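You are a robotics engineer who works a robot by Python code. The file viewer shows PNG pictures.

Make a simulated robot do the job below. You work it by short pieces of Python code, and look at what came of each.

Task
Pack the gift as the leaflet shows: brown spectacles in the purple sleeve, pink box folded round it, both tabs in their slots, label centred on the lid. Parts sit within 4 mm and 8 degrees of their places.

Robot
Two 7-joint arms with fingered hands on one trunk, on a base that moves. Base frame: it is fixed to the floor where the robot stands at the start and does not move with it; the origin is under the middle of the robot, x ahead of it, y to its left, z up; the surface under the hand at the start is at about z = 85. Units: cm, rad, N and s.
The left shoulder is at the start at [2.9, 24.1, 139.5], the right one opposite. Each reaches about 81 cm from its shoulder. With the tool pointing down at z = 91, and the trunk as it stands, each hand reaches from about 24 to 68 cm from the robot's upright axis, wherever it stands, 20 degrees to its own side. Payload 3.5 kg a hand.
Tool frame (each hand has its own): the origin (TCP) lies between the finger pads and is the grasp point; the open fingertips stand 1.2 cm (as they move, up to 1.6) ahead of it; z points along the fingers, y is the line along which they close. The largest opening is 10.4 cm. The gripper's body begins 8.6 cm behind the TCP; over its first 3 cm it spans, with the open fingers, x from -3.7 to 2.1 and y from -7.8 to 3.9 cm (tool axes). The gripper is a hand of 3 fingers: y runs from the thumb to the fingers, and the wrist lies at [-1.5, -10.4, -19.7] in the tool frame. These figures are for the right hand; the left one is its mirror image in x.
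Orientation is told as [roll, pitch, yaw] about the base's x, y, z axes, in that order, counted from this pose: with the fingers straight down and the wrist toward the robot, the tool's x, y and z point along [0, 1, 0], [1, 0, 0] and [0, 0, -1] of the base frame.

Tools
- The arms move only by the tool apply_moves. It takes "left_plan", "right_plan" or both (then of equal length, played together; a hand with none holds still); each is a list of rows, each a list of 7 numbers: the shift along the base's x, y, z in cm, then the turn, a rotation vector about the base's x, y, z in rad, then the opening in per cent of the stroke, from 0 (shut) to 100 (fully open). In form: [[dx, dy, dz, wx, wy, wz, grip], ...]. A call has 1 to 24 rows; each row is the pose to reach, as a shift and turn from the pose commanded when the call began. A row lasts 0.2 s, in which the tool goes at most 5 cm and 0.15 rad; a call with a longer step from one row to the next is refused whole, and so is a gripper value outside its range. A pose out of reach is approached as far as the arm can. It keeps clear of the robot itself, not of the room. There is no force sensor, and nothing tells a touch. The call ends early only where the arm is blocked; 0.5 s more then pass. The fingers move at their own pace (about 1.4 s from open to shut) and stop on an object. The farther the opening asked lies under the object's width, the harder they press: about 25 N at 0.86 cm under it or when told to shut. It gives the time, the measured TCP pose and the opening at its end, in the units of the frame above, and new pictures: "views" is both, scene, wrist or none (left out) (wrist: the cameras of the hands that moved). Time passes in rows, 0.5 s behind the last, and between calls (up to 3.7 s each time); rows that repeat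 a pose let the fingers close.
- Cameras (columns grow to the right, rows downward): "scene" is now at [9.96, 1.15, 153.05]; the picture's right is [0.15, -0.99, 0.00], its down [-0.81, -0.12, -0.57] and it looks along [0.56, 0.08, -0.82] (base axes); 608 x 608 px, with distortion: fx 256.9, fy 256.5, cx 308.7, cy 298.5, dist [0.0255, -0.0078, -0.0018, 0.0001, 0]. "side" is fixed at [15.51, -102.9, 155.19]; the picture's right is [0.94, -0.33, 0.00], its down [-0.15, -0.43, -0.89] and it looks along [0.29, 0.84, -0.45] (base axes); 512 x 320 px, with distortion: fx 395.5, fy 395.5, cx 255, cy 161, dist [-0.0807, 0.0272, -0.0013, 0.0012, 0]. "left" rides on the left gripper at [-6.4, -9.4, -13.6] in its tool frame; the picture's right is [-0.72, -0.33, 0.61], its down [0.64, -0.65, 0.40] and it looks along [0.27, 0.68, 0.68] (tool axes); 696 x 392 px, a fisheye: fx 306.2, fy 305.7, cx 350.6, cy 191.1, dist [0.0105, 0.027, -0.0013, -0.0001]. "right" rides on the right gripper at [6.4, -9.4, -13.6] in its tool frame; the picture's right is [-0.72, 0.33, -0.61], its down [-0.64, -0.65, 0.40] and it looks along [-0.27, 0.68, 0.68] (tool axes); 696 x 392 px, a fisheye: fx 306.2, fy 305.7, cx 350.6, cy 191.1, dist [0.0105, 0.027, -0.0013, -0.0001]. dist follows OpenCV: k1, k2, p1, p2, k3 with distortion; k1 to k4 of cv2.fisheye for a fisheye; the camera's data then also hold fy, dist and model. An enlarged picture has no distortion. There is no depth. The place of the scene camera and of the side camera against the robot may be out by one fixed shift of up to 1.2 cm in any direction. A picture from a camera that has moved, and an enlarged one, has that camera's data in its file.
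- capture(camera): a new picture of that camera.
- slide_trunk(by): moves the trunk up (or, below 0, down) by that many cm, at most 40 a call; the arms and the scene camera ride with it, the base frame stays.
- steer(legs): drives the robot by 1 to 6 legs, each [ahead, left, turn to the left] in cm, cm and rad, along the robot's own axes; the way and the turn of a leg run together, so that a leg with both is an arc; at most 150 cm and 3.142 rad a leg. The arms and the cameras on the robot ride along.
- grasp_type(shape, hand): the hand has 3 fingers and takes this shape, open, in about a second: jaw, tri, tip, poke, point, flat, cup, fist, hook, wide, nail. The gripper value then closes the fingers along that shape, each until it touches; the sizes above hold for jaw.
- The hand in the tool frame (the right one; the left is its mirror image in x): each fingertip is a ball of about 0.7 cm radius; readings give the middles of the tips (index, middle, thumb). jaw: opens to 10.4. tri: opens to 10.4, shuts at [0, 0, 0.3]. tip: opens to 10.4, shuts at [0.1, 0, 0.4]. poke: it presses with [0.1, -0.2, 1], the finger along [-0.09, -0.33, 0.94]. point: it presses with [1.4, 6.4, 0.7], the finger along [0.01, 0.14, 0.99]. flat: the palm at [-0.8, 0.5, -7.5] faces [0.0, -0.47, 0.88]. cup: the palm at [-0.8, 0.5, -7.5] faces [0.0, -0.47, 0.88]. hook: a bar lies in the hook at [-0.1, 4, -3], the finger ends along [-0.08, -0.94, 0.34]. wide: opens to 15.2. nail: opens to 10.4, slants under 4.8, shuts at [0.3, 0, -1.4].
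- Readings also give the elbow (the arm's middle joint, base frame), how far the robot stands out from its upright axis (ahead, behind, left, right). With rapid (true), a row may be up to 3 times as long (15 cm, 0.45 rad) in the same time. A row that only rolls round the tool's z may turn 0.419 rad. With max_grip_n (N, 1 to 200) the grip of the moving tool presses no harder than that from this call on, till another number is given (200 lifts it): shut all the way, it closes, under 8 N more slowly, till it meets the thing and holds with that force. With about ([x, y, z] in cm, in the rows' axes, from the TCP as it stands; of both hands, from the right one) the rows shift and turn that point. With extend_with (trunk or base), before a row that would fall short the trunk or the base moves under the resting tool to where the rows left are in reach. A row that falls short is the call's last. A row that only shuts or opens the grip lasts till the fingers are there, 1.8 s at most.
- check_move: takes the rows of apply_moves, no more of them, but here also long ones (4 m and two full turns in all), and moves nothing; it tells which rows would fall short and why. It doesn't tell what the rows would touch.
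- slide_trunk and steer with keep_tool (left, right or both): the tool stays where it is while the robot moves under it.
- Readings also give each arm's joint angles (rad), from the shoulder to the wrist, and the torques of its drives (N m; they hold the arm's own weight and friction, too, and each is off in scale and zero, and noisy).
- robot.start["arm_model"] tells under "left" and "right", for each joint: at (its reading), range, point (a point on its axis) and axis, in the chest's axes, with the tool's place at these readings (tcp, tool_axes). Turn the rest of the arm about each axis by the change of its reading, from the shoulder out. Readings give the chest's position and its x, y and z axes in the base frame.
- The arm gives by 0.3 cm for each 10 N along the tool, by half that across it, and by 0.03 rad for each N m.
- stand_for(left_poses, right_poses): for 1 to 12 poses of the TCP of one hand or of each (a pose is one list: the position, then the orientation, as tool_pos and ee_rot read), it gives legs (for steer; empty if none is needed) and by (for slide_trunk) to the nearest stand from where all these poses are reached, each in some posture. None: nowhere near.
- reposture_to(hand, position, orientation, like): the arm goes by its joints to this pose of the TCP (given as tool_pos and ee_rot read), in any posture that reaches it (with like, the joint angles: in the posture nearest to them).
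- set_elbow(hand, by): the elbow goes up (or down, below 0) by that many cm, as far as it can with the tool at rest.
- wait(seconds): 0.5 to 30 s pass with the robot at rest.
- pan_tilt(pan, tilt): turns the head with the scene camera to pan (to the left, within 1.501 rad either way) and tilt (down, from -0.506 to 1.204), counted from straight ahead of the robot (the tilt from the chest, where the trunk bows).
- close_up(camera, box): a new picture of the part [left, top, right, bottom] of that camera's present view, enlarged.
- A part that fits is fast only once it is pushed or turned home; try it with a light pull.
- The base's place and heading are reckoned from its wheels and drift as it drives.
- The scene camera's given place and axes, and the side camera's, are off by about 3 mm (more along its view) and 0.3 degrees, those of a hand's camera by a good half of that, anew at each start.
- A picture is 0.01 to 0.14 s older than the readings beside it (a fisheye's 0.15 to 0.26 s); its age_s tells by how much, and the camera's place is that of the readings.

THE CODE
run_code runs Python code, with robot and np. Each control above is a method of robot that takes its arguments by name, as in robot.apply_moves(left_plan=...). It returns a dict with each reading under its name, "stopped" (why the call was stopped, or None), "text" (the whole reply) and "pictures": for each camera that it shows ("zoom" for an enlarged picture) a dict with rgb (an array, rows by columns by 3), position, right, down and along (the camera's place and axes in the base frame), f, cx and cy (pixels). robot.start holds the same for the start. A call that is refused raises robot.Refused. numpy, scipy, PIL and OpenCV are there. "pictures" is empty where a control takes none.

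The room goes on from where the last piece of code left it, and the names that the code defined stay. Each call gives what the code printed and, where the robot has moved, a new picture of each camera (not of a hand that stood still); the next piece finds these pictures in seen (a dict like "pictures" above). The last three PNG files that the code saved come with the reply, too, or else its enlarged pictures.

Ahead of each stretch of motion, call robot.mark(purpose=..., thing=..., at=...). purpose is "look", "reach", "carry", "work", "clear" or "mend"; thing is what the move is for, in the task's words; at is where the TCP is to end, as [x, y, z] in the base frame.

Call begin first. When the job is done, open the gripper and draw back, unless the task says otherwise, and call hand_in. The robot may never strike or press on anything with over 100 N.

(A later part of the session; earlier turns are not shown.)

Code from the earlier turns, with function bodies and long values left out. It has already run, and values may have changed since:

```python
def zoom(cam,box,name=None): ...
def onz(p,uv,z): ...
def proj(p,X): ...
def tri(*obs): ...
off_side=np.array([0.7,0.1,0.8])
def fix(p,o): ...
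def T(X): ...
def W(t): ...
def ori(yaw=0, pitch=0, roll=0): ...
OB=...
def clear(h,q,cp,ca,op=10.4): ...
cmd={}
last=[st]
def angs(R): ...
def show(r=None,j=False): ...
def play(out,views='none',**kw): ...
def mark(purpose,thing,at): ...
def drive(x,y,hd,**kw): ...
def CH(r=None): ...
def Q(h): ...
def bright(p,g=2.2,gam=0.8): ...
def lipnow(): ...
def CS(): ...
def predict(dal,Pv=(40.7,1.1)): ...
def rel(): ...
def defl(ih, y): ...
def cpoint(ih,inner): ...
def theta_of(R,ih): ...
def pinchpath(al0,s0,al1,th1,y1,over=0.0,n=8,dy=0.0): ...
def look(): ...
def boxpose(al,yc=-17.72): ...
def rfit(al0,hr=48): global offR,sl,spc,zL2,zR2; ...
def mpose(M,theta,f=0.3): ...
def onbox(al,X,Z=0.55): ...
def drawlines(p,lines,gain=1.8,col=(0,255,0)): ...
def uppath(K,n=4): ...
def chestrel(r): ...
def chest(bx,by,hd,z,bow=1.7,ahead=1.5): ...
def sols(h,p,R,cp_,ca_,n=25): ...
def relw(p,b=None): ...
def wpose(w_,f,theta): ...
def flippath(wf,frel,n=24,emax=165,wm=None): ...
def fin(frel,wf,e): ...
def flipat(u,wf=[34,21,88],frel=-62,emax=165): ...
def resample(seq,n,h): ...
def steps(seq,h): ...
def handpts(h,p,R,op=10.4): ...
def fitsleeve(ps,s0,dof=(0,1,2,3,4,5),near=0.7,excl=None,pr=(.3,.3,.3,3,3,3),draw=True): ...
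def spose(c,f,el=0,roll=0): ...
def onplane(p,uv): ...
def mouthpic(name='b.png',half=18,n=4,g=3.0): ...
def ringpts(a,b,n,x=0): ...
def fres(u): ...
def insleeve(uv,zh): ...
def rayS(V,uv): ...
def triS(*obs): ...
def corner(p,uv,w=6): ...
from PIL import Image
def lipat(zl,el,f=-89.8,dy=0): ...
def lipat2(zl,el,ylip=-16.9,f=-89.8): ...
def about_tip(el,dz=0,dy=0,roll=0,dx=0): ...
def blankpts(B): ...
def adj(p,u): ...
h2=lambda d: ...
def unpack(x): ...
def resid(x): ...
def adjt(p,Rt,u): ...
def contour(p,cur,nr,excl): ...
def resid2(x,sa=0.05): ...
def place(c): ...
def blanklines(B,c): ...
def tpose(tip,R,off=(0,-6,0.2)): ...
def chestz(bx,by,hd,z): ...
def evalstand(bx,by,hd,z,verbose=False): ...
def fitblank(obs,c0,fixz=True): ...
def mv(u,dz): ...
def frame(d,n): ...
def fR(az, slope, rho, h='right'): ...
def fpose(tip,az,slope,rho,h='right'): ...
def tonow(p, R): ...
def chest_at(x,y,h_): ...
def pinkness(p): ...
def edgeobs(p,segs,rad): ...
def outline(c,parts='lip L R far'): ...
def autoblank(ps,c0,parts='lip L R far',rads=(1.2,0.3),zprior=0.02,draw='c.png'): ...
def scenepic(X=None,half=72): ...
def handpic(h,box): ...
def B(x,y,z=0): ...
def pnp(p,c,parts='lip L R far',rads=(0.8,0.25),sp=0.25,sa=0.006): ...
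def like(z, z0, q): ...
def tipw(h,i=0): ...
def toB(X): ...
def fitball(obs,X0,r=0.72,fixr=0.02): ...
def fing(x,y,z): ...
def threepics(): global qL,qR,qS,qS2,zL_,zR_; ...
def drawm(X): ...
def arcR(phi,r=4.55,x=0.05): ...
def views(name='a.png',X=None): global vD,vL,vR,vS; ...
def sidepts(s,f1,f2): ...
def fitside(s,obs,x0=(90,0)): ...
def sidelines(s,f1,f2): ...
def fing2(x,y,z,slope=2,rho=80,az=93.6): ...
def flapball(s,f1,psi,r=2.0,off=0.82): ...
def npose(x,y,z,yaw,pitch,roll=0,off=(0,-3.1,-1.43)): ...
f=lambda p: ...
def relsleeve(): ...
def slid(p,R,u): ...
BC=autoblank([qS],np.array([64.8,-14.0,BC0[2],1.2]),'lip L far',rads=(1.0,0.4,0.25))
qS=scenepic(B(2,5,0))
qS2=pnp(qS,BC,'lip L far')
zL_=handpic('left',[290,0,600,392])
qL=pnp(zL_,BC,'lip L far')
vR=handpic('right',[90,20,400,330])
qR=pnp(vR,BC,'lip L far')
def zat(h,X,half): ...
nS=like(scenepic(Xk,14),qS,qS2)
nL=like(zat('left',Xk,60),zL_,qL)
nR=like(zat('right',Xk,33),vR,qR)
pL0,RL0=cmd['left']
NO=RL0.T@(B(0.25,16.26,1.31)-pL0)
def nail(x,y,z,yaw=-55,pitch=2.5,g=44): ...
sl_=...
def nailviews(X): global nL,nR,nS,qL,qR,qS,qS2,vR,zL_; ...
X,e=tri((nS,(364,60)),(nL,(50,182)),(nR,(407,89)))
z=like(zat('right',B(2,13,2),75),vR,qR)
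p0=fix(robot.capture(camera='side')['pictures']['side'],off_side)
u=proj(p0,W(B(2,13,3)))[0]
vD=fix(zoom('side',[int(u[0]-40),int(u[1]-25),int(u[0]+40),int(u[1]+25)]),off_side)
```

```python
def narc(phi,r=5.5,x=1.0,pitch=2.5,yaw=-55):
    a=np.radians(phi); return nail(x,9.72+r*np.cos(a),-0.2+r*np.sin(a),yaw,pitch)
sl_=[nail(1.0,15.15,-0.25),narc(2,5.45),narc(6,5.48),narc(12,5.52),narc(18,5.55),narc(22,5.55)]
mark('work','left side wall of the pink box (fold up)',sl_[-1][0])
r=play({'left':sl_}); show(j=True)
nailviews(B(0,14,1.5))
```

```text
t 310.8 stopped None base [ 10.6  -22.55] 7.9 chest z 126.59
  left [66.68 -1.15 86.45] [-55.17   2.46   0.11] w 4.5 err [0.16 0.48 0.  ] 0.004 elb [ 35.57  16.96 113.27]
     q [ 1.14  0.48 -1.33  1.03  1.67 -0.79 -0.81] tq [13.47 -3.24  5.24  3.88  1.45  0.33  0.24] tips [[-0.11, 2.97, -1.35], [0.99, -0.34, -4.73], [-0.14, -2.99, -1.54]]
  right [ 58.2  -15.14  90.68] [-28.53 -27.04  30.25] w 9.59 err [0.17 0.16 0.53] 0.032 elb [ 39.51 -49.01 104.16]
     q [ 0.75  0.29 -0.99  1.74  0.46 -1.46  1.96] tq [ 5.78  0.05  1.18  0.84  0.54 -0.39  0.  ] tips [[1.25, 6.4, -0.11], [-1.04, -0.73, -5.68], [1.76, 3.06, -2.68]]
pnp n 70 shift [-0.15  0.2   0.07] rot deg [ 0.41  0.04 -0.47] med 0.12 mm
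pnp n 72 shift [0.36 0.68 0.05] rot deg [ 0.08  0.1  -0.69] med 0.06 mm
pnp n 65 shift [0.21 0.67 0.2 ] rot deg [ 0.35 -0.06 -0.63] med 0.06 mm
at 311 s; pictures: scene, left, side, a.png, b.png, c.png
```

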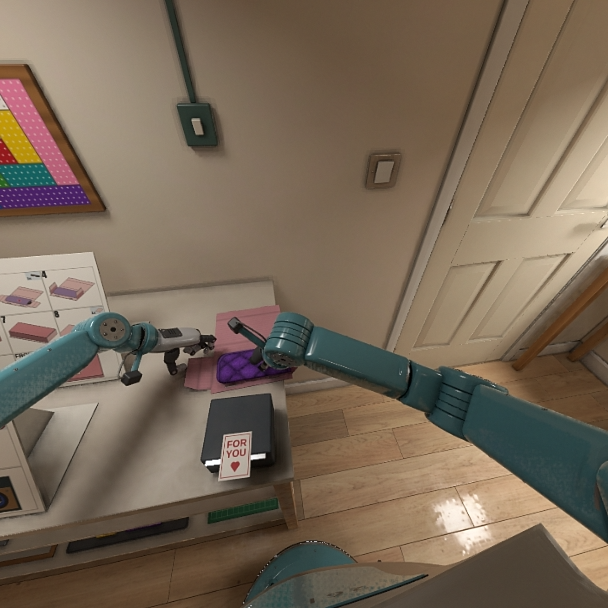

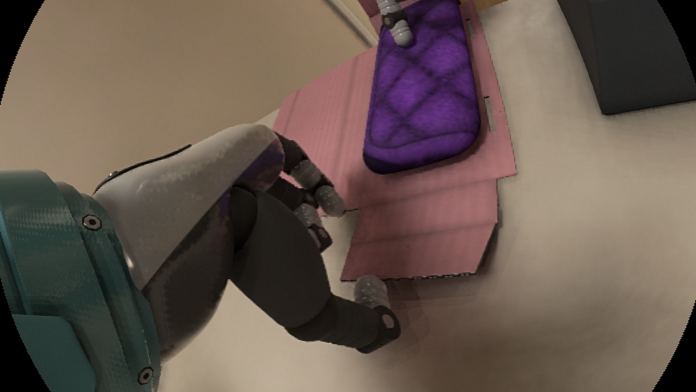

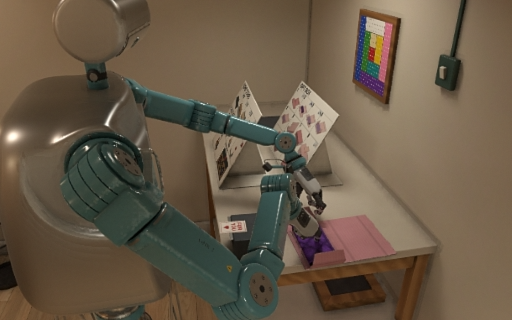

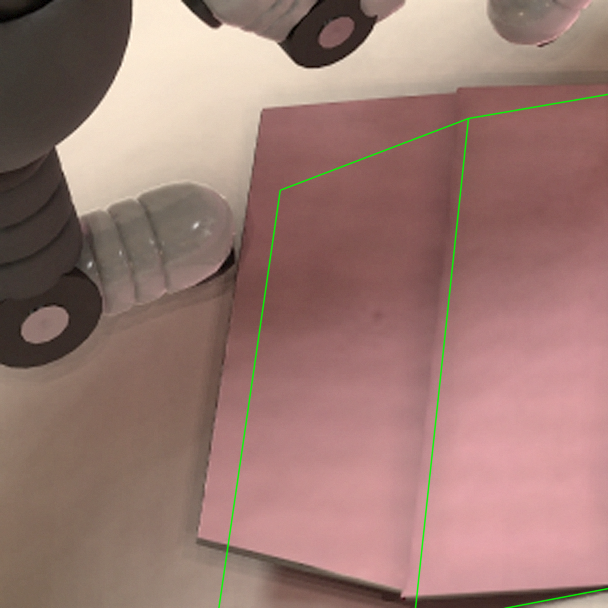

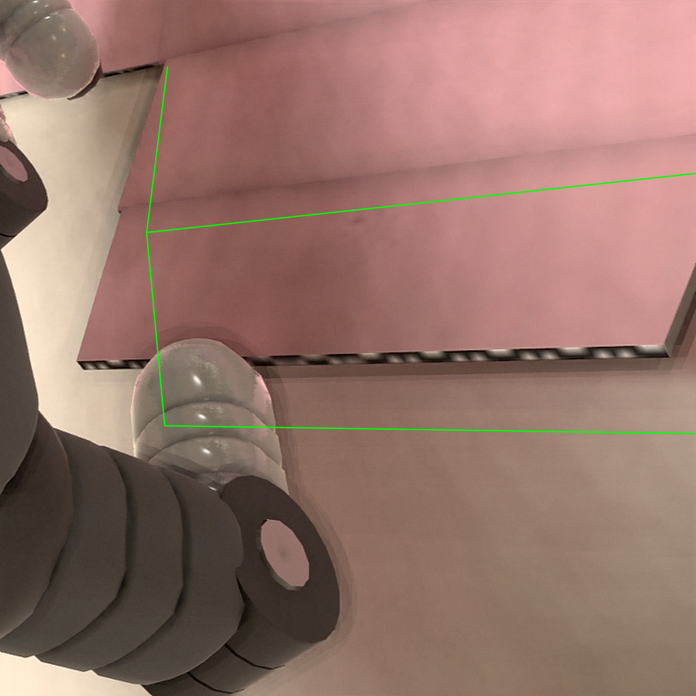

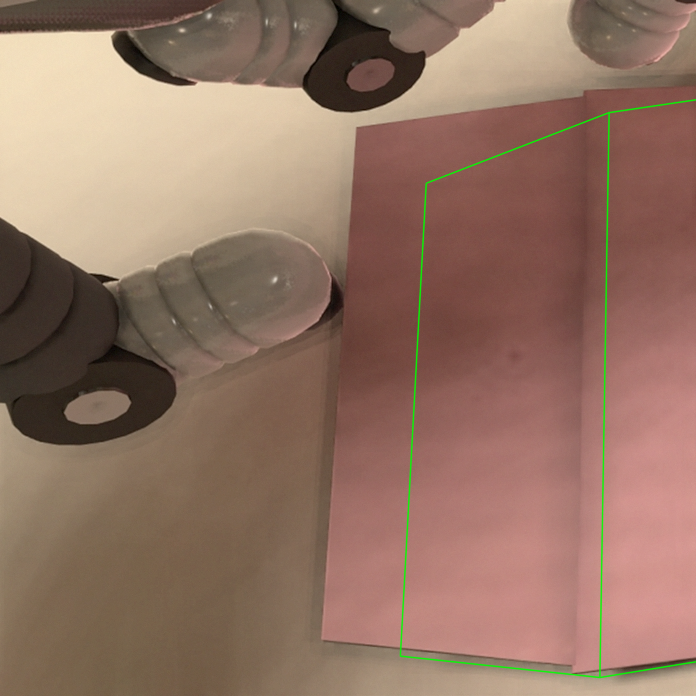

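```python
BCp=BC.copy(); BC=autoblank([qS],BC+[0,-0.3,0,0],'lip far',rads=(0.5,0.25),draw=None); BC[2]=BCp[2]
qS2=pnp(qS,BC,'lip far'); qL_=pnp(zL_,BC,'lip far'); qR_=pnp(vR,BC,'lip far')
nS=like(nS,dict(qS,position=nS['position'],right=nS['right'],down=nS['down'],along=nS['along']),qS2); nL=like(nL,nL,qL_); nR=like(nR,nR,qR_)
a_=fitside(1,[(nS,{'2f':(199,538),'2b':(262,109),'1b':(457,88),'1f':(403,595)},1),(nL,{'2b':(78,360),'2f':(668,345),'1b':(119,210)},1),(nR,{'2f':(322,639),'2b':(357,128),'1b':(584,91),'1f':(573,672)},1)],(15,10))
print({k_:toB(v) for k_,v in sidepts(1,*a_).items()})
Xt=fitball([(nS,[(234,228),(226,199),(207,185),(185,183),(228,254)]),(nL,[(134,405),(152,358),(198,339),(245,358),(272,400)]),(nR,[(331,283),(314,251),(285,234),(255,229),(323,313)])],tipw('left',2),r=0.78,fixr=0.02)
X,e=tri((nS,(235,257)),(nR,(343,300))); print('nail',toB(T(X)),e)
pc,Rc=cmd['left']; print('commanded nail',toB(pc+Rc@NO))
```

```text
blank [ 64.46 -14.41  84.95   2.43] n [72] med res 0.16 mm
pnp n 71 shift [-0.13 -0.09 -0.03] rot deg [ 0.04 -0.11  0.03] med 0.12 mm
pnp n 73 shift [0.22 0.2  0.03] rot deg [ 0.05  0.1  -0.02] med 0.05 mm
pnp n 64 shift [0.25 0.28 0.17] rot deg [ 0.2  -0.14  0.01] med 0.05 mm
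wall 15.9 flap 10.0 res px 5.1
{'0f': array([-4.68,  9.72, -0.09]), '0b': array([ 4.68,  9.72, -0.09]), '1f': array([-4.68, 12.56,  0.72]), '1b': array([ 4.68, 12.56,  0.72]), '2f': array([-3.88, 15.23,  2.02]), '2b': array([ 3.88, 15.23,  2.02])}
ball [ 1.18 15.99  2.69] r 0.80 [-0.04  0.03  0.05  0.03 -0.05 -0.05 -0.01 -0.    0.    0.06  0.01 -0.   -0.    0.01  0.01  0.04]
nail [ 1.13 15.37  1.96] [0.04 0.04]
commanded nail [ 1.12 15.24  1.88]
at 311 s; pictures: none, as the robot has not moved
```

```python
def narc(th_,r,x=1.1,pitch=2.5,yaw=-55):
    a=np.radians(th_); return nail(x,9.72+r*np.cos(a),-0.09+r*np.sin(a),yaw,pitch)
sl_=[narc(24,5.85),narc(30,5.82),narc(38,5.78),narc(46,5.72),narc(54,5.65),narc(60,5.58),narc(63,5.55)]
mark('work','left side wall of the pink box (fold up)',sl_[-1][0])
r=play({'left':sl_}); show(j=True)
nailviews(B(0,12.5,3.5))
```

```text
t 312.7 stopped None base [ 10.6  -22.55] 7.9 chest z 126.76
  left [66.77 -4.23 89.7 ] [-55.11   2.58   0.17] w 4.57 err [0.15 0.4  0.28] 0.004 elb [ 36.4   17.14 115.47]
     q [ 1.22  0.48 -1.39  1.13  1.62 -0.78 -0.64] tq [10.62 -2.18  3.    2.84  0.6   0.22  0.16] tips [[-0.11, 2.97, -1.35], [0.99, -0.34, -4.73], [-0.14, -2.99, -1.54]]
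  right [ 58.18 -15.19  90.65] [-28.53 -27.04  30.25] w 9.59 err [0.16 0.11 0.5 ] 0.032 elb [ 39.56 -48.64 104.1 ]
     q [ 0.75  0.29 -0.99  1.74  0.46 -1.46  1.95] tq [ 5.98 -0.22  1.43  0.96  0.68 -0.19 -0.09] tips [[1.4, 6.3, -0.1], [-1.04, -0.73, -5.68], [1.76, 3.06, -2.68]]
pnp n 64 shift [-0.16 -0.09 -0.01] rot deg [ 0.05 -0.12  0.03] med 0.12 mm
pnp n 83 shift [0.14 0.19 0.1 ] rot deg [ 0.1   0.14 -0.04] med 0.08 mm
pnp n 50 shift [0.22 0.27 0.2 ] rot deg [ 0.23 -0.23 -0.03] med 0.09 mm
at 313 s; pictures: scene, left, side, a.png, b.png, c.png
```

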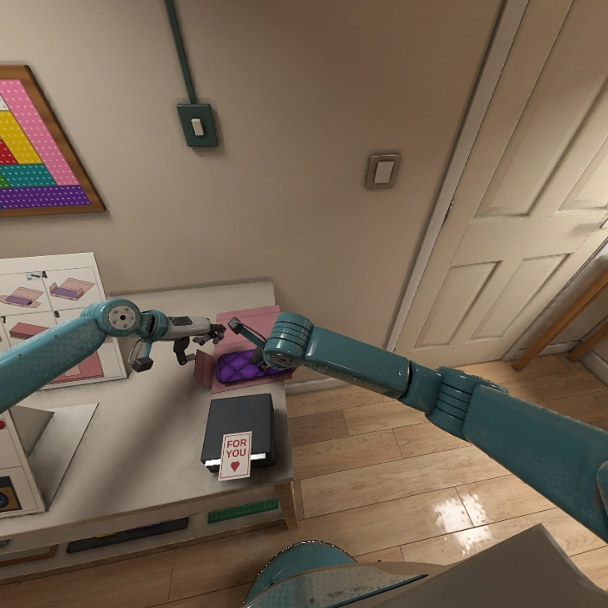

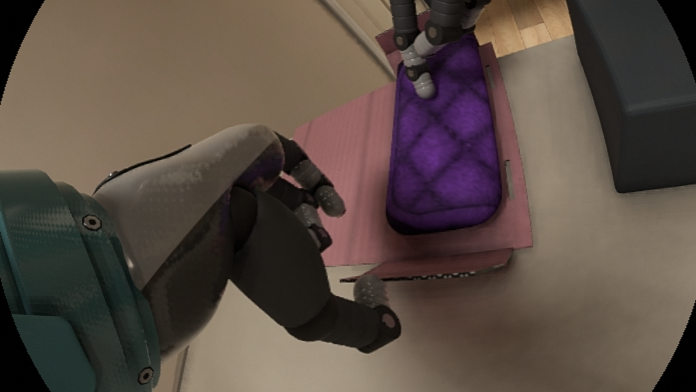

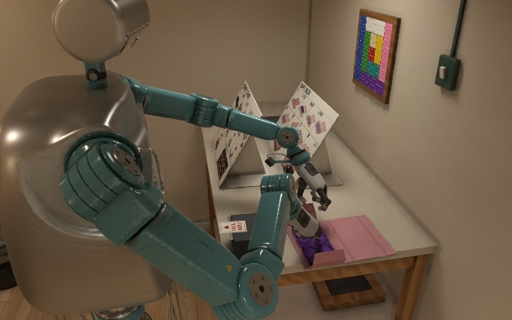

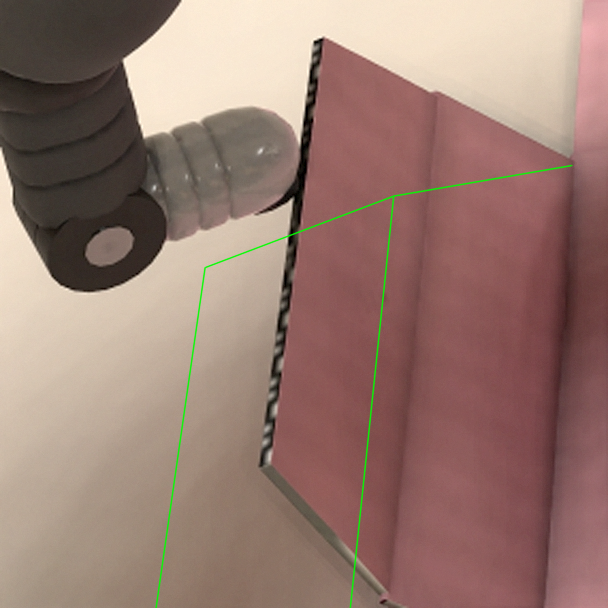

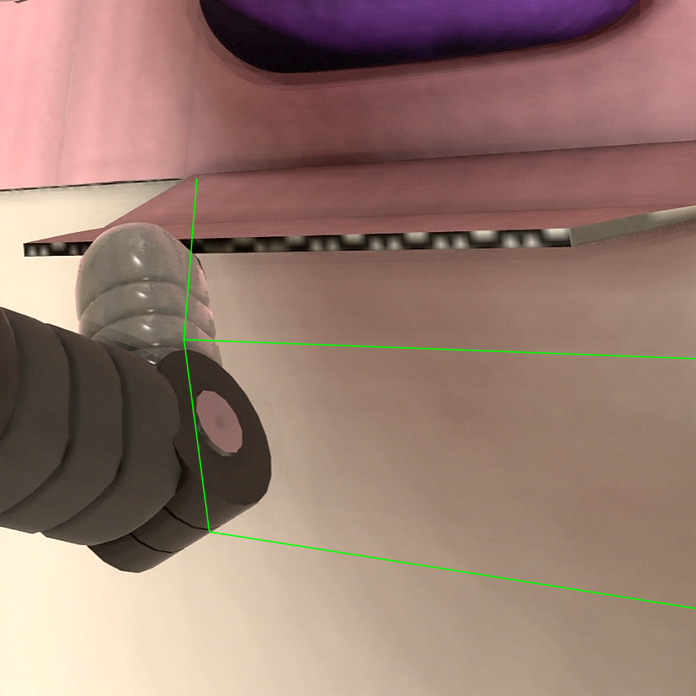

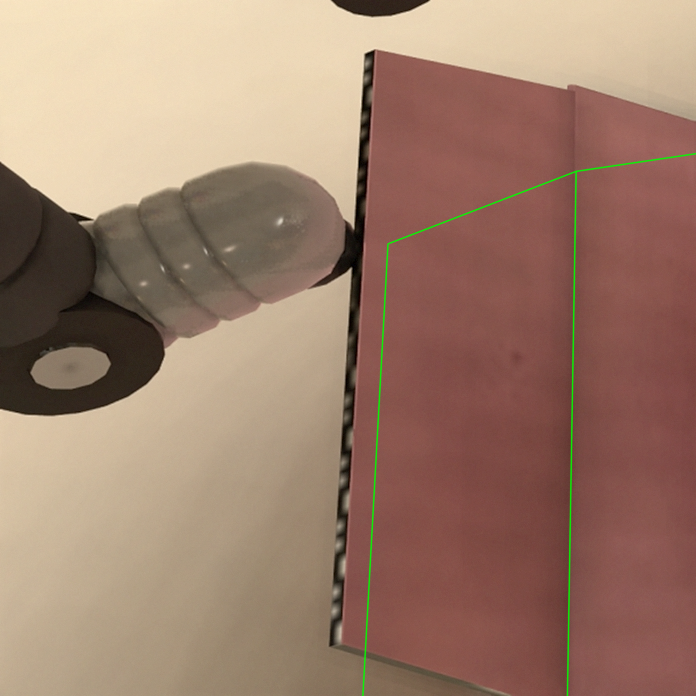

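```python
a_=fitside(1,[(nS,{'2f':(265,464),'2b':(320,39),'1b':(436,93),'1f':(386,598)},1),(nL,{'2b':(25,249),'2f':(570,238)},1),(nR,{'2f':(336,644),'2b':(371,51),'1b':(571,87)},1)],(55,15))
print({k_:toB(v) for k_,v in sidepts(1,*a_).items()})
Xt=fitball([(nS,[(300,152),(292,124),(272,110),(250,107),(294,178)]),(nL,[(77,285),(93,243),(132,223),(180,242),(207,285)]),(nR,[(345,225),(326,189),(292,168),(258,162),(335,258)])],tipw('left',2),r=0.78,fixr=0.02)
pc,Rc=cmd['left']; print('commanded nail',toB(pc+Rc@NO), 'right tip',toB(tipw('right')))
qS=scenepic(B(2,3,0)); Image.fromarray(bright(qS,1.4)).resize((1216,1216),Image.LANCZOS).save('a.png')
```

```text
wall 58.3 flap 11.5 res px 5.4
{'0f': array([-4.68,  9.72, -0.09]), '0b': array([ 4.68,  9.72, -0.09]), '1f': array([-4.68, 11.27,  2.41]), '1b': array([ 4.68, 11.27,  2.41]), '2f': array([-3.88, 12.3 ,  5.21]), '2b': array([ 3.88, 12.3 ,  5.21])}
ball [ 1.22 12.97  5.96] r 0.79 [ 0.02  0.06  0.04  0.01  0.01  0.02  0.   -0.02 -0.06  0.04  0.   -0.03 -0.04 -0.04 -0.    0.02]
commanded nail [ 1.1  12.24  4.86] right tip [-0.59 -2.58  3.53]
at 313 s; pictures: a.png
```

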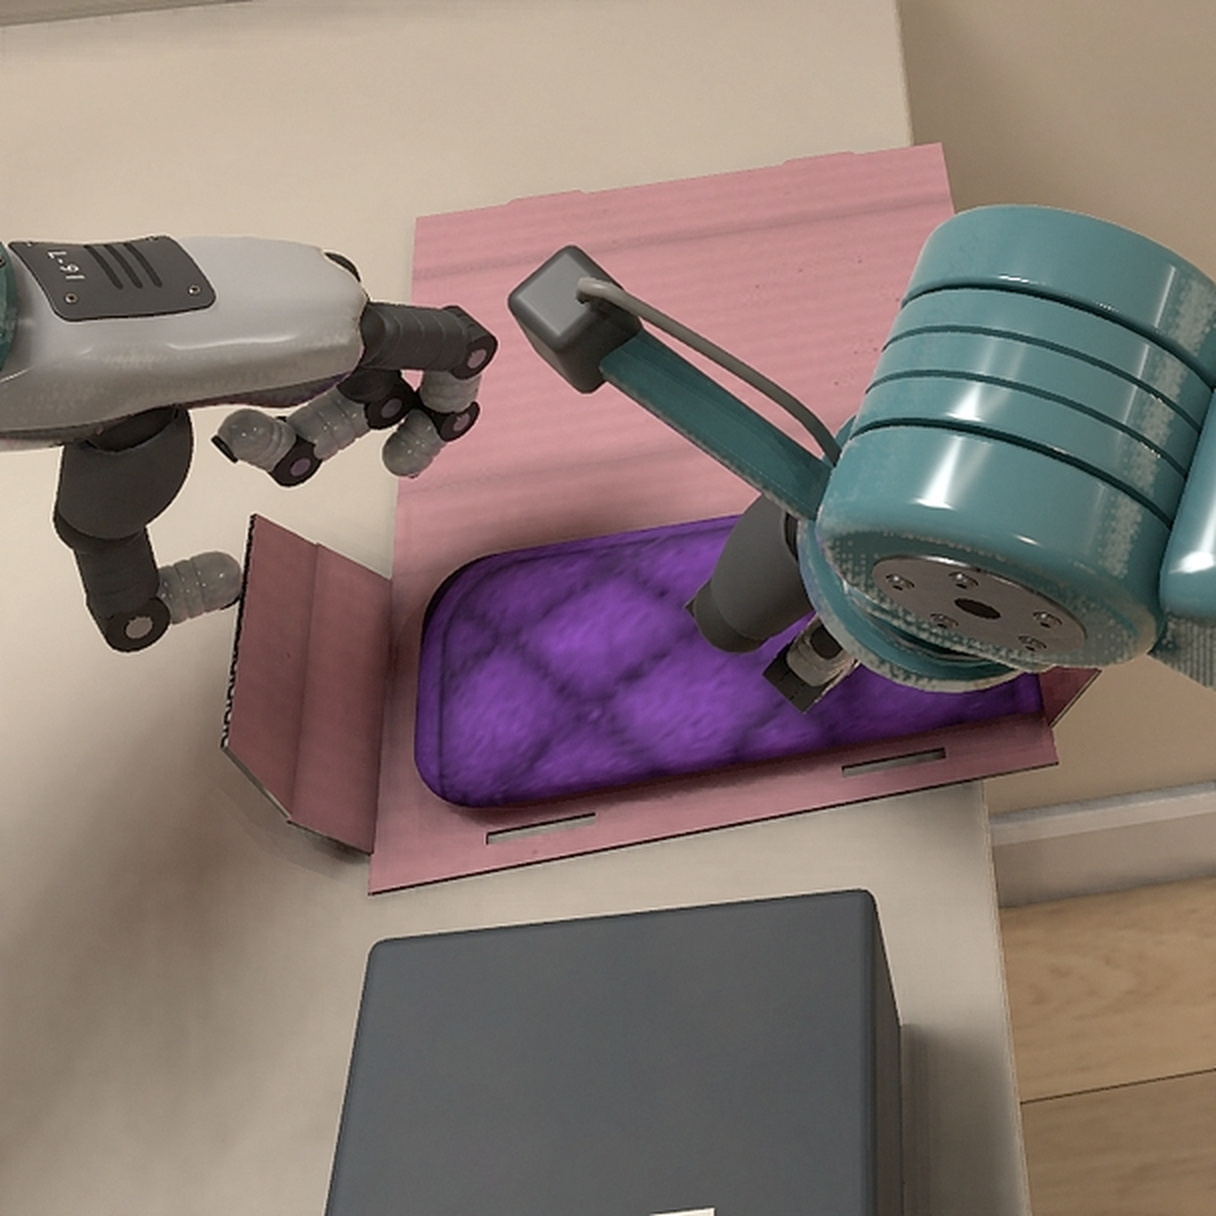

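```python
sl_=[nail(1.1,y_,z_) for y_,z_ in ((12.0,4.95),(11.6,5.05),(11.1,5.08),(10.6,5.0),(10.2,4.88))]
mark('work','left side wall and dust flap of the pink box (fold in)',sl_[-1][0])
r=play({'left':sl_}); show(j=True)
nailviews(B(0,10.5,4))
```

```text
t 314.3 stopped None base [ 10.6  -22.56] 7.8 chest z 126.74
  left [66.66 -6.39 89.6 ] [-55.17   2.46   0.  ] w 4.58 err [-0.05  0.27  0.15] 0.003 elb [ 37.18  16.29 114.82]
     q [ 1.22  0.44 -1.41  1.14  1.58 -0.77 -0.58] tq [12.45  0.48  4.68  2.1   0.33  0.28  0.02] tips [[-0.11, 2.97, -1.35], [0.99, -0.34, -4.73], [-0.13, -3.07, -1.52]]
  right [ 58.17 -15.19  90.53] [-28.24 -27.04  30.37] w 0.0 err [0.15 0.11 0.38] 0.032 elb [ 39.42 -49.15 104.44]
     q [ 0.75  0.29 -0.99  1.74  0.46 -1.46  1.95] tq [ 5.77 -0.75  0.88  1.09  0.79 -0.31 -0.04] tips [[1.4, 6.2, 0.03], [-1.04, -0.73, -5.68], [1.76, 3.06, -2.68]]
pnp n 59 shift [-0.14 -0.06 -0.  ] rot deg [-0.02 -0.11  0.04] med 0.18 mm
pnp n 73 shift [ 0.21  0.08 -0.07] rot deg [ 0.18  0.15 -0.06] med 0.08 mm
pnp n 52 shift [0.15 0.15 0.11] rot deg [ 0.13 -0.12  0.02] med 0.06 mm
at 314 s; pictures: scene, right, left, side, a.png, b.png, c.png
```

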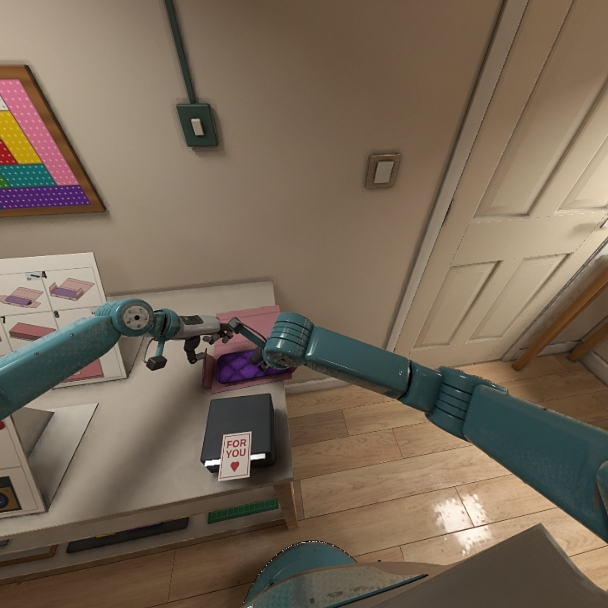

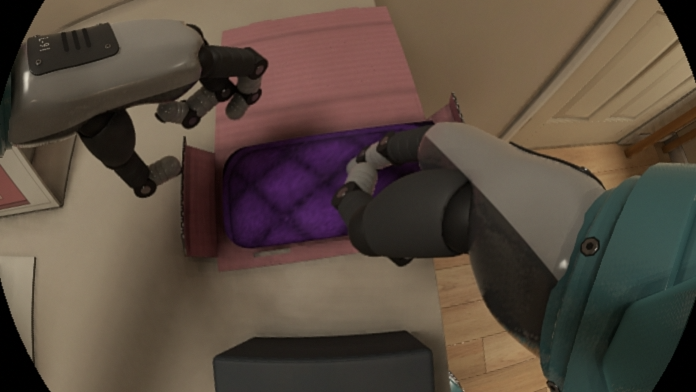

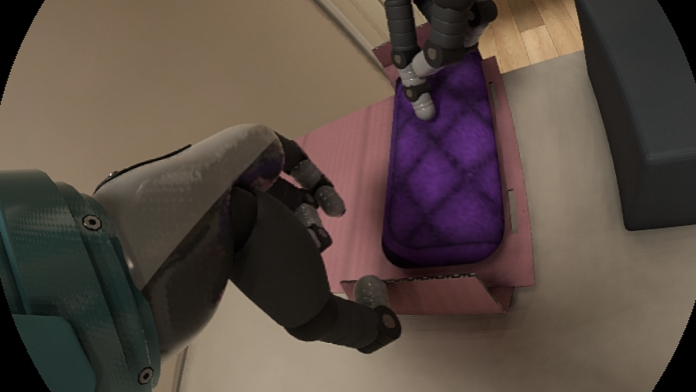

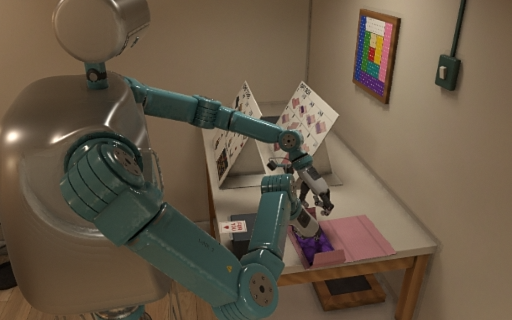

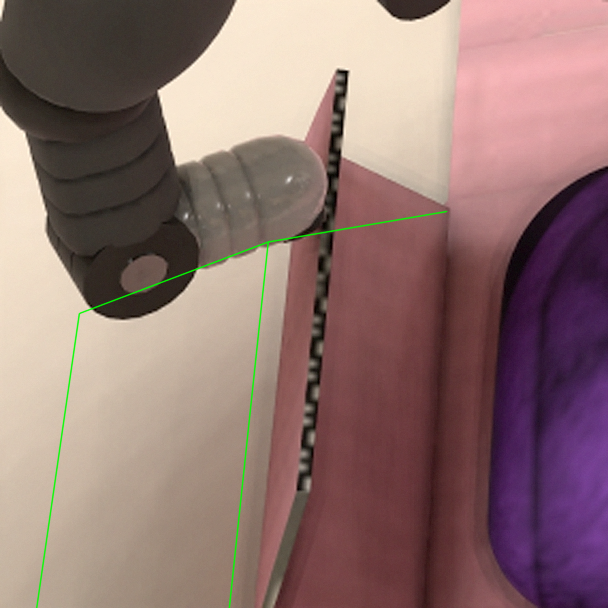

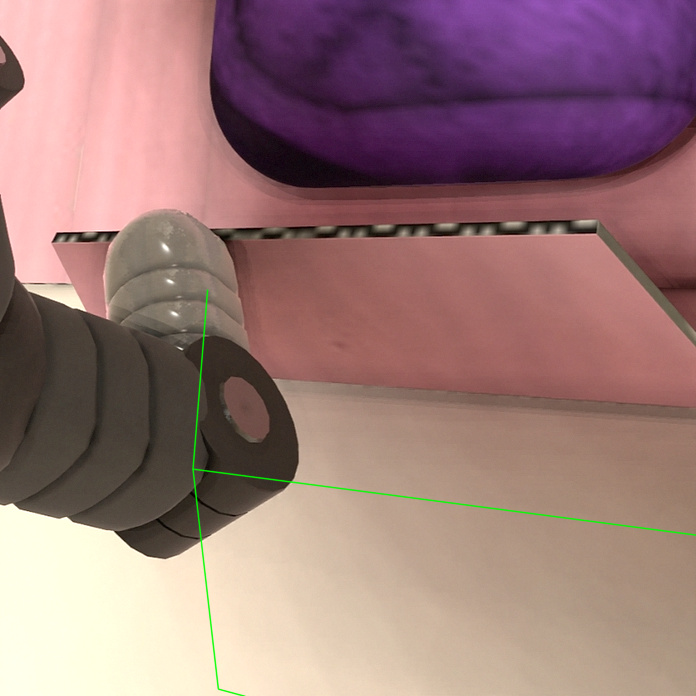

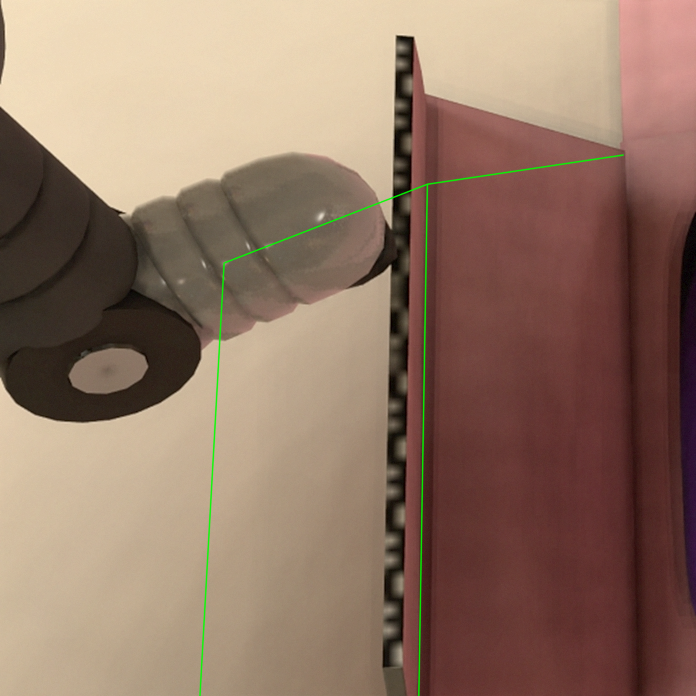

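```python
a_=fitside(1,[(nS,{'2f':(304,490),'2b':(342,71)},1),(nL,{'2b':(54,238),'2f':(597,227)},1),(nR,{'2f':(393,666),'2b':(405,37),'1b':(428,96)},1)],(55,50))
def edge(phi,beta):
    d=sidepts(1,phi,beta); return toB(d['2f'])[1:]
st_=[(60,56),(68,62),(78,66),(89,69),(100,70),(108,70),(113,68)]
sl_=[]
for a,b in st_:
    e_=edge(a,b); ps=np.radians(a+b); e_=e_+0.12*np.array([np.sin(ps),-np.cos(ps)])-0.2*np.array([np.cos(ps),np.sin(ps)])+[-0.1,-0.1]; print(a,b,e_); sl_.append(nail(1.0,*e_))
mark('work','left side wall and dust flap of the pink box (fold in)',sl_[-1][0])
r=play({'left':sl_}); show(j=True)
nailviews(B(0,7.5,3))
```

```text
wall 58.0 flap 57.3 res px 2.6
60 56 [9.99 4.91]
68 62 [9.03 4.75]
78 66 [8.06 4.42]
89 69 [7.14 3.91]
100 70 [6.4  3.31]
108 70 [5.94 2.83]
113 68 [5.69 2.59]
t 316.3 stopped None base [ 10.6  -22.55] 7.9 chest z 126.76
  left [ 66.71 -11.02  87.47] [-55.11   2.35  -0.  ] w 4.69 err [-0.09  0.15  0.31] 0.003 elb [ 38.08  12.86 113.64]
     q [ 1.19  0.32 -1.43  1.06  1.51 -0.72 -0.52] tq [13.63  0.06  4.24  1.71 -0.01  0.62  0.  ] tips [[-0.11, 2.97, -1.35], [0.99, -0.34, -4.73], [-0.04, -3.13, -1.39]]
  right [ 58.18 -15.16  90.51] [-28.3  -27.1   30.31] w 9.61 err [0.15 0.14 0.36] 0.031 elb [ 39.66 -48.85 104.3 ]
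     q [ 0.75  0.29 -0.99  1.74  0.46 -1.45  1.95] tq [ 5.65 -0.21  0.82  1.43  0.86 -0.46 -0.03] tips [[1.35, 6.25, -0.03], [-1.04, -0.73, -5.68], [1.76, 3.06, -2.68]]
pnp n 53 shift [-0.13  0.1   0.12] rot deg [-0.17 -0.04  0.04] med 0.17 mm
pnp n 89 shift [0.19 0.12 0.09] rot deg [ 0.2  -0.06  0.1 ] med 0.09 mm
pnp n 28 shift [0.1  0.14 0.14] rot deg [ 0.1  -0.11  0.16] med 0.09 mm
at 316 s; pictures: scene, right, left, side, a.png, b.png, c.png
```

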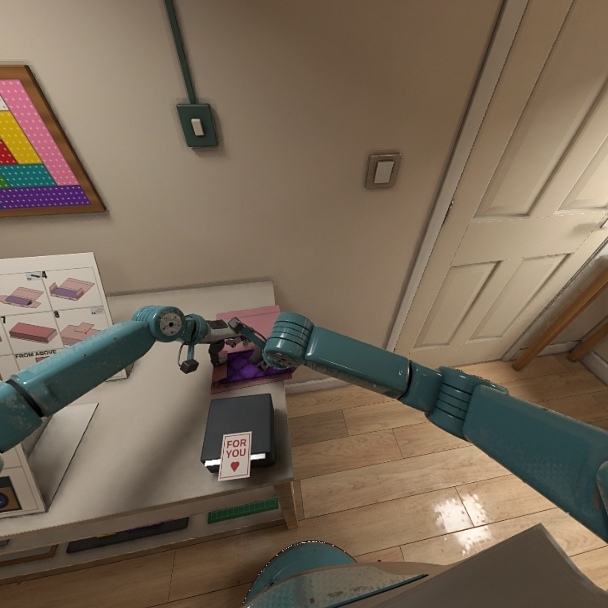

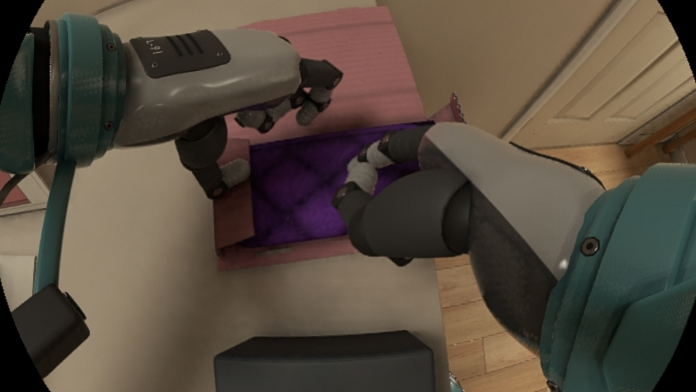

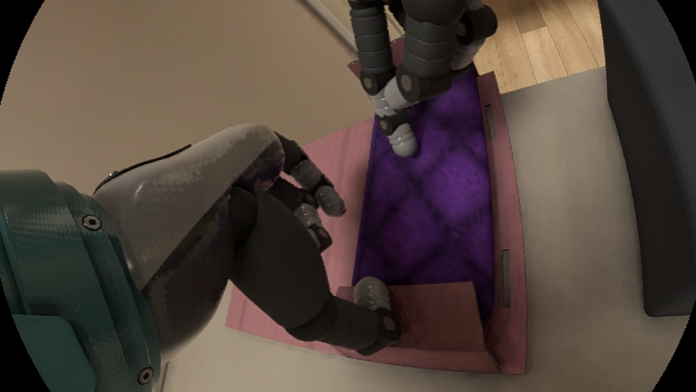

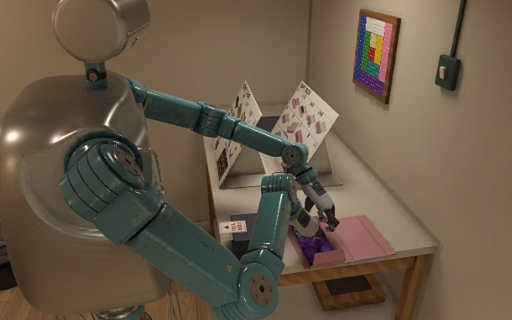

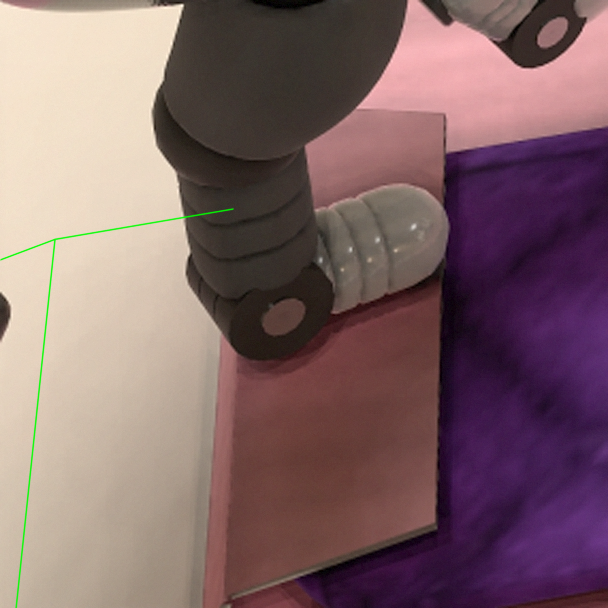

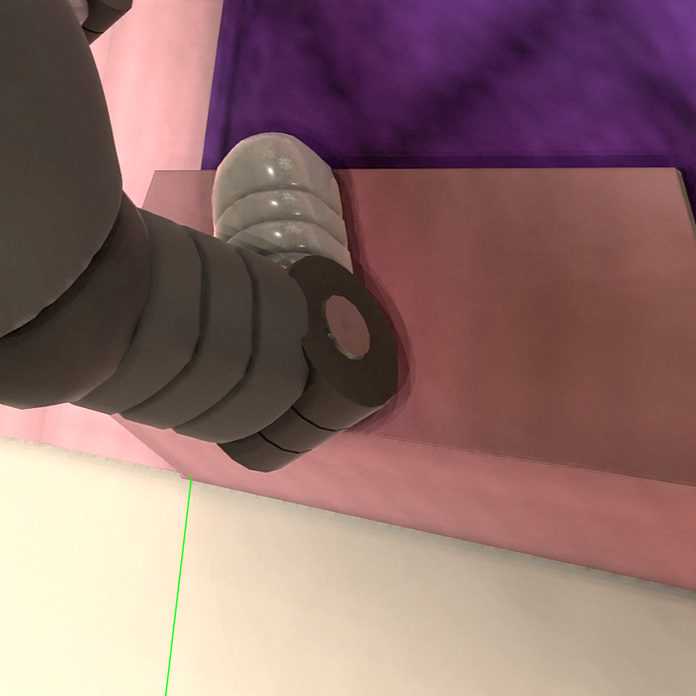

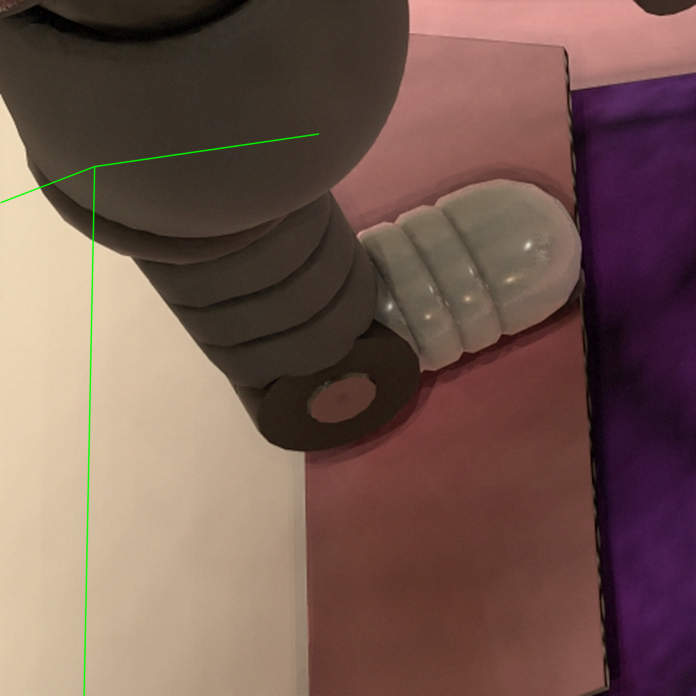

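```python
import inspect
show(j=True)
views(X=B(0,0,2))
p=robot.capture(camera='scene')['pictures']['scene']; Image.fromarray(p['rgb']).save('c.png')
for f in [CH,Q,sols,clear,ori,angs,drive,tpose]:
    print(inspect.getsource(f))
print(OB)
```

```text
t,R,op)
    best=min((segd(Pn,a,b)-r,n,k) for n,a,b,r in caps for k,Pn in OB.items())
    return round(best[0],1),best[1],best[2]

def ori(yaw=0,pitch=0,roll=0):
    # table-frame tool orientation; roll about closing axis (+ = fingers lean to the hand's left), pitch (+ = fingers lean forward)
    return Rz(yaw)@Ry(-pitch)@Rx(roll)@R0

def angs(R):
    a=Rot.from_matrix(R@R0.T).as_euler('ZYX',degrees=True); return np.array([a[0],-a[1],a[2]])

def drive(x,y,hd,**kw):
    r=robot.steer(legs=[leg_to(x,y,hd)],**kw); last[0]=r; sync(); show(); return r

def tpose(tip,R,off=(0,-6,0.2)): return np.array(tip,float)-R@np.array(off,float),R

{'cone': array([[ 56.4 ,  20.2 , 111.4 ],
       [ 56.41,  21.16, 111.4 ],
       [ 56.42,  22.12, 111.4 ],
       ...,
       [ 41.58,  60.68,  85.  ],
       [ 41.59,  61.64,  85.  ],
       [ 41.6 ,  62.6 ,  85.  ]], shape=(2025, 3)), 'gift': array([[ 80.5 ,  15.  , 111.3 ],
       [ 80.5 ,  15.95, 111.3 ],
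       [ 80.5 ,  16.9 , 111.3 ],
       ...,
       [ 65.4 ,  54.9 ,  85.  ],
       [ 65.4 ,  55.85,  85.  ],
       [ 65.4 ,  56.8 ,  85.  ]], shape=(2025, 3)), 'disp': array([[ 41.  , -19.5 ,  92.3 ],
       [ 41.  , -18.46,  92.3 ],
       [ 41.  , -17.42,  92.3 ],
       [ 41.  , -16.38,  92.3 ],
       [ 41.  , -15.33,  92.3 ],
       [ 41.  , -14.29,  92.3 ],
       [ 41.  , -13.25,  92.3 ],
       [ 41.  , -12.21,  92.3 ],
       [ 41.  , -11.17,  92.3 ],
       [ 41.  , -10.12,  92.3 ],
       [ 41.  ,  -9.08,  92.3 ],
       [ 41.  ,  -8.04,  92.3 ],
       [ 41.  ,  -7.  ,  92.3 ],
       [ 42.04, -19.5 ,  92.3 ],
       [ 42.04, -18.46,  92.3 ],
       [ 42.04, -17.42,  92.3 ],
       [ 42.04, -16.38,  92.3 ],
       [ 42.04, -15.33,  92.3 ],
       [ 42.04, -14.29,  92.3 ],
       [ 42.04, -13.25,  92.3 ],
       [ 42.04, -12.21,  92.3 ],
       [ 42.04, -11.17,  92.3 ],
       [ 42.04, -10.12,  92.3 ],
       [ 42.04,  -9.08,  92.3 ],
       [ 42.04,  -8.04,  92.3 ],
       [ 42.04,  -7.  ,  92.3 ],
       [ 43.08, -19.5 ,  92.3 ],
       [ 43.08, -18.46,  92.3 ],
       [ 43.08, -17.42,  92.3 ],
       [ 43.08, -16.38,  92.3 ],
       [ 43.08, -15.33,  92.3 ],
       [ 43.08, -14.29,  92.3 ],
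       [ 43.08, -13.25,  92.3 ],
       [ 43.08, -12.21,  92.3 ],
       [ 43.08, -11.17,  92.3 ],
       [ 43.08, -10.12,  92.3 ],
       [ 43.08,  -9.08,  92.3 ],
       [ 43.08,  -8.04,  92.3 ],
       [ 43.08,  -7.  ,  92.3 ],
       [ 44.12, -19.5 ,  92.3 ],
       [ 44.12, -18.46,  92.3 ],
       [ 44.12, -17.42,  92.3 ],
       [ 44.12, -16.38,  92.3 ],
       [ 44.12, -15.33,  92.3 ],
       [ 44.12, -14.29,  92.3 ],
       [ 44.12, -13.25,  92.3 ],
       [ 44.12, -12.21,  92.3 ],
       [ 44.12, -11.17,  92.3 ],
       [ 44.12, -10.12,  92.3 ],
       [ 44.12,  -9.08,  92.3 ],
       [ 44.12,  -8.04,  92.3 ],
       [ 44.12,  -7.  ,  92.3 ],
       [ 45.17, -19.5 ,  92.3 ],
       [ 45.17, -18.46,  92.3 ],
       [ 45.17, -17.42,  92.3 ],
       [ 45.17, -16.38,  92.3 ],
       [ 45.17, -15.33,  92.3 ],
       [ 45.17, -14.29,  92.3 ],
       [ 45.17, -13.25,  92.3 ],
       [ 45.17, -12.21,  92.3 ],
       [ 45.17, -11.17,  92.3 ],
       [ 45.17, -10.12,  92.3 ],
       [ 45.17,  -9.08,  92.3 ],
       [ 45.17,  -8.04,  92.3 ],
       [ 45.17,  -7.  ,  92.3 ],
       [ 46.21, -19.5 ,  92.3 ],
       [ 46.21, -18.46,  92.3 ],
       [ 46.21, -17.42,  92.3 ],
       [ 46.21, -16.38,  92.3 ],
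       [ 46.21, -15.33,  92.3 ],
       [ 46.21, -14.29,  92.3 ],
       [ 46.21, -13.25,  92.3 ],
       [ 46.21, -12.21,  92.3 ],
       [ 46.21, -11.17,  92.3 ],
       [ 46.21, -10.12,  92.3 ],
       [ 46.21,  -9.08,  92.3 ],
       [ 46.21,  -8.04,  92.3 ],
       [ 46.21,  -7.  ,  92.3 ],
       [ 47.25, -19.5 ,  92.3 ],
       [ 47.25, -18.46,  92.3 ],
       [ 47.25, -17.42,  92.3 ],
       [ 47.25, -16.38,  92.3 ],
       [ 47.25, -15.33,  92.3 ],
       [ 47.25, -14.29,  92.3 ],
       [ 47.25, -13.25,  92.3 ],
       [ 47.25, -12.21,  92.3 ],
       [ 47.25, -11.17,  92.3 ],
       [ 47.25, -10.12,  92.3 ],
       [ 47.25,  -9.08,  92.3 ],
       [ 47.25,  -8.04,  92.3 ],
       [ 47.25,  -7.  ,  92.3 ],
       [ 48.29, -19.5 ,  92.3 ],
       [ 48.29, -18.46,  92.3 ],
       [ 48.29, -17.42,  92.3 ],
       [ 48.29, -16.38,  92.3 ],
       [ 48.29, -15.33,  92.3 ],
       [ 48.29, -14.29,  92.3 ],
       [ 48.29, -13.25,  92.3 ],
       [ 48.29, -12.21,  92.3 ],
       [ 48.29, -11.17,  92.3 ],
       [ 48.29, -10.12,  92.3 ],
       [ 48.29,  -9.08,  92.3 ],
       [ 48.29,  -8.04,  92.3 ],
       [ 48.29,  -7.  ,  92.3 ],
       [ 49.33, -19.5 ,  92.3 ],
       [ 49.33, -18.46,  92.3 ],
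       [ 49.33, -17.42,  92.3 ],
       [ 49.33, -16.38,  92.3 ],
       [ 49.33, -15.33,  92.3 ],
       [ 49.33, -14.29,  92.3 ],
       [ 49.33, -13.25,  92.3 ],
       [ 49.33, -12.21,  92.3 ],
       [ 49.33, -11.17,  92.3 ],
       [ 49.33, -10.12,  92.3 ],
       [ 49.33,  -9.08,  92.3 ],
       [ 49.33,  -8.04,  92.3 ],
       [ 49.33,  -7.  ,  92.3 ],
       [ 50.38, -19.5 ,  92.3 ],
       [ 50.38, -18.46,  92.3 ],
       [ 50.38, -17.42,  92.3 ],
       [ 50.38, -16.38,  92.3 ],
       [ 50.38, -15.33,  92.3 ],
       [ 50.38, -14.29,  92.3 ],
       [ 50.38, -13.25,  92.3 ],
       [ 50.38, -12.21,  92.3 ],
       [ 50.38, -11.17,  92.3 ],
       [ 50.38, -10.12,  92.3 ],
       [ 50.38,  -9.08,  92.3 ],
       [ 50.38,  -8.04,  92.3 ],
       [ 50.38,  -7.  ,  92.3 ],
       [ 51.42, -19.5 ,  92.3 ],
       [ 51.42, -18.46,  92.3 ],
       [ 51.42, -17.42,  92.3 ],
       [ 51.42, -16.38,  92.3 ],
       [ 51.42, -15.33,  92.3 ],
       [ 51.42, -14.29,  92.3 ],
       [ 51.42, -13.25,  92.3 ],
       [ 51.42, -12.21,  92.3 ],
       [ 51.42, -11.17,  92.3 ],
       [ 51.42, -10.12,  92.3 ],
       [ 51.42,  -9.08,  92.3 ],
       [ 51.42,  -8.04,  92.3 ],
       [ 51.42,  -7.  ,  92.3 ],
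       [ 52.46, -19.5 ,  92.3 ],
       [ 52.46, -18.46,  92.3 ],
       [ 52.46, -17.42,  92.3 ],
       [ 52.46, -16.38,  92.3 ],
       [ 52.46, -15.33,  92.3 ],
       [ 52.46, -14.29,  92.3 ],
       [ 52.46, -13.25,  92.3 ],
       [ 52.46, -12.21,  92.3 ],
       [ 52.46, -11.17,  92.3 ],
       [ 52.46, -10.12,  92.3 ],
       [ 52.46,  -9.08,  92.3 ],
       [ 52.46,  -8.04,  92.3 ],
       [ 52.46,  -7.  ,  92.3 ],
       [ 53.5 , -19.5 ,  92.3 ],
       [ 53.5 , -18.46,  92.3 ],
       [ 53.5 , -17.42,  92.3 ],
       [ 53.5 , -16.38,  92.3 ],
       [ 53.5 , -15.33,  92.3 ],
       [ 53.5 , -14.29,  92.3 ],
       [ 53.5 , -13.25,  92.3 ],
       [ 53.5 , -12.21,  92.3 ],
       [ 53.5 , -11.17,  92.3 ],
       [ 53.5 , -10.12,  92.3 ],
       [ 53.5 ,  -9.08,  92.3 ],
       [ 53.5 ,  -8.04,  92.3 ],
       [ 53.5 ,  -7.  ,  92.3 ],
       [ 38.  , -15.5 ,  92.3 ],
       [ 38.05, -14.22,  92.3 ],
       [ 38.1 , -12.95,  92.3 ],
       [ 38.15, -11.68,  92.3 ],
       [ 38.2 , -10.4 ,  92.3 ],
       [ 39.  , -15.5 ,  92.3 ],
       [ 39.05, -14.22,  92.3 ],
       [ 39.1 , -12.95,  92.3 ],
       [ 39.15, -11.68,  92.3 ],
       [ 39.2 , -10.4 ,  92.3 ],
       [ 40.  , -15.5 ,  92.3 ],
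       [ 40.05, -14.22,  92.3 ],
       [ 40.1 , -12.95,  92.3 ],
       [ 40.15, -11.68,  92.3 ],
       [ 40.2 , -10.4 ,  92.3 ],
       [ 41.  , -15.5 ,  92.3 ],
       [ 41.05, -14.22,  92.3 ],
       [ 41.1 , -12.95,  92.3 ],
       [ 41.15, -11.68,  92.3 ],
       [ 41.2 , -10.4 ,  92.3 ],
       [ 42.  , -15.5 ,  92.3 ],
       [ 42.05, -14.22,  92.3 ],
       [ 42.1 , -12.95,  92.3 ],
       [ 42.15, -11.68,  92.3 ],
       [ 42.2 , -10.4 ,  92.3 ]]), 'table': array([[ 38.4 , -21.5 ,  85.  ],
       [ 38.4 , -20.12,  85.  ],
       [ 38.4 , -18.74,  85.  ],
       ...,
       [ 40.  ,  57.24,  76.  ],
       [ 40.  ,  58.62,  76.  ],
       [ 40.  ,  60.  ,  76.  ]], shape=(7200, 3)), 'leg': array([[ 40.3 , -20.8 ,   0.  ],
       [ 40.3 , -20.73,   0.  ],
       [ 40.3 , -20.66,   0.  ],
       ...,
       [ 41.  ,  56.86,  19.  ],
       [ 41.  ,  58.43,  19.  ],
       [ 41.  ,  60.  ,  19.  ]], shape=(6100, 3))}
at 316 s; pictures: a.png, b.png, c.png
```

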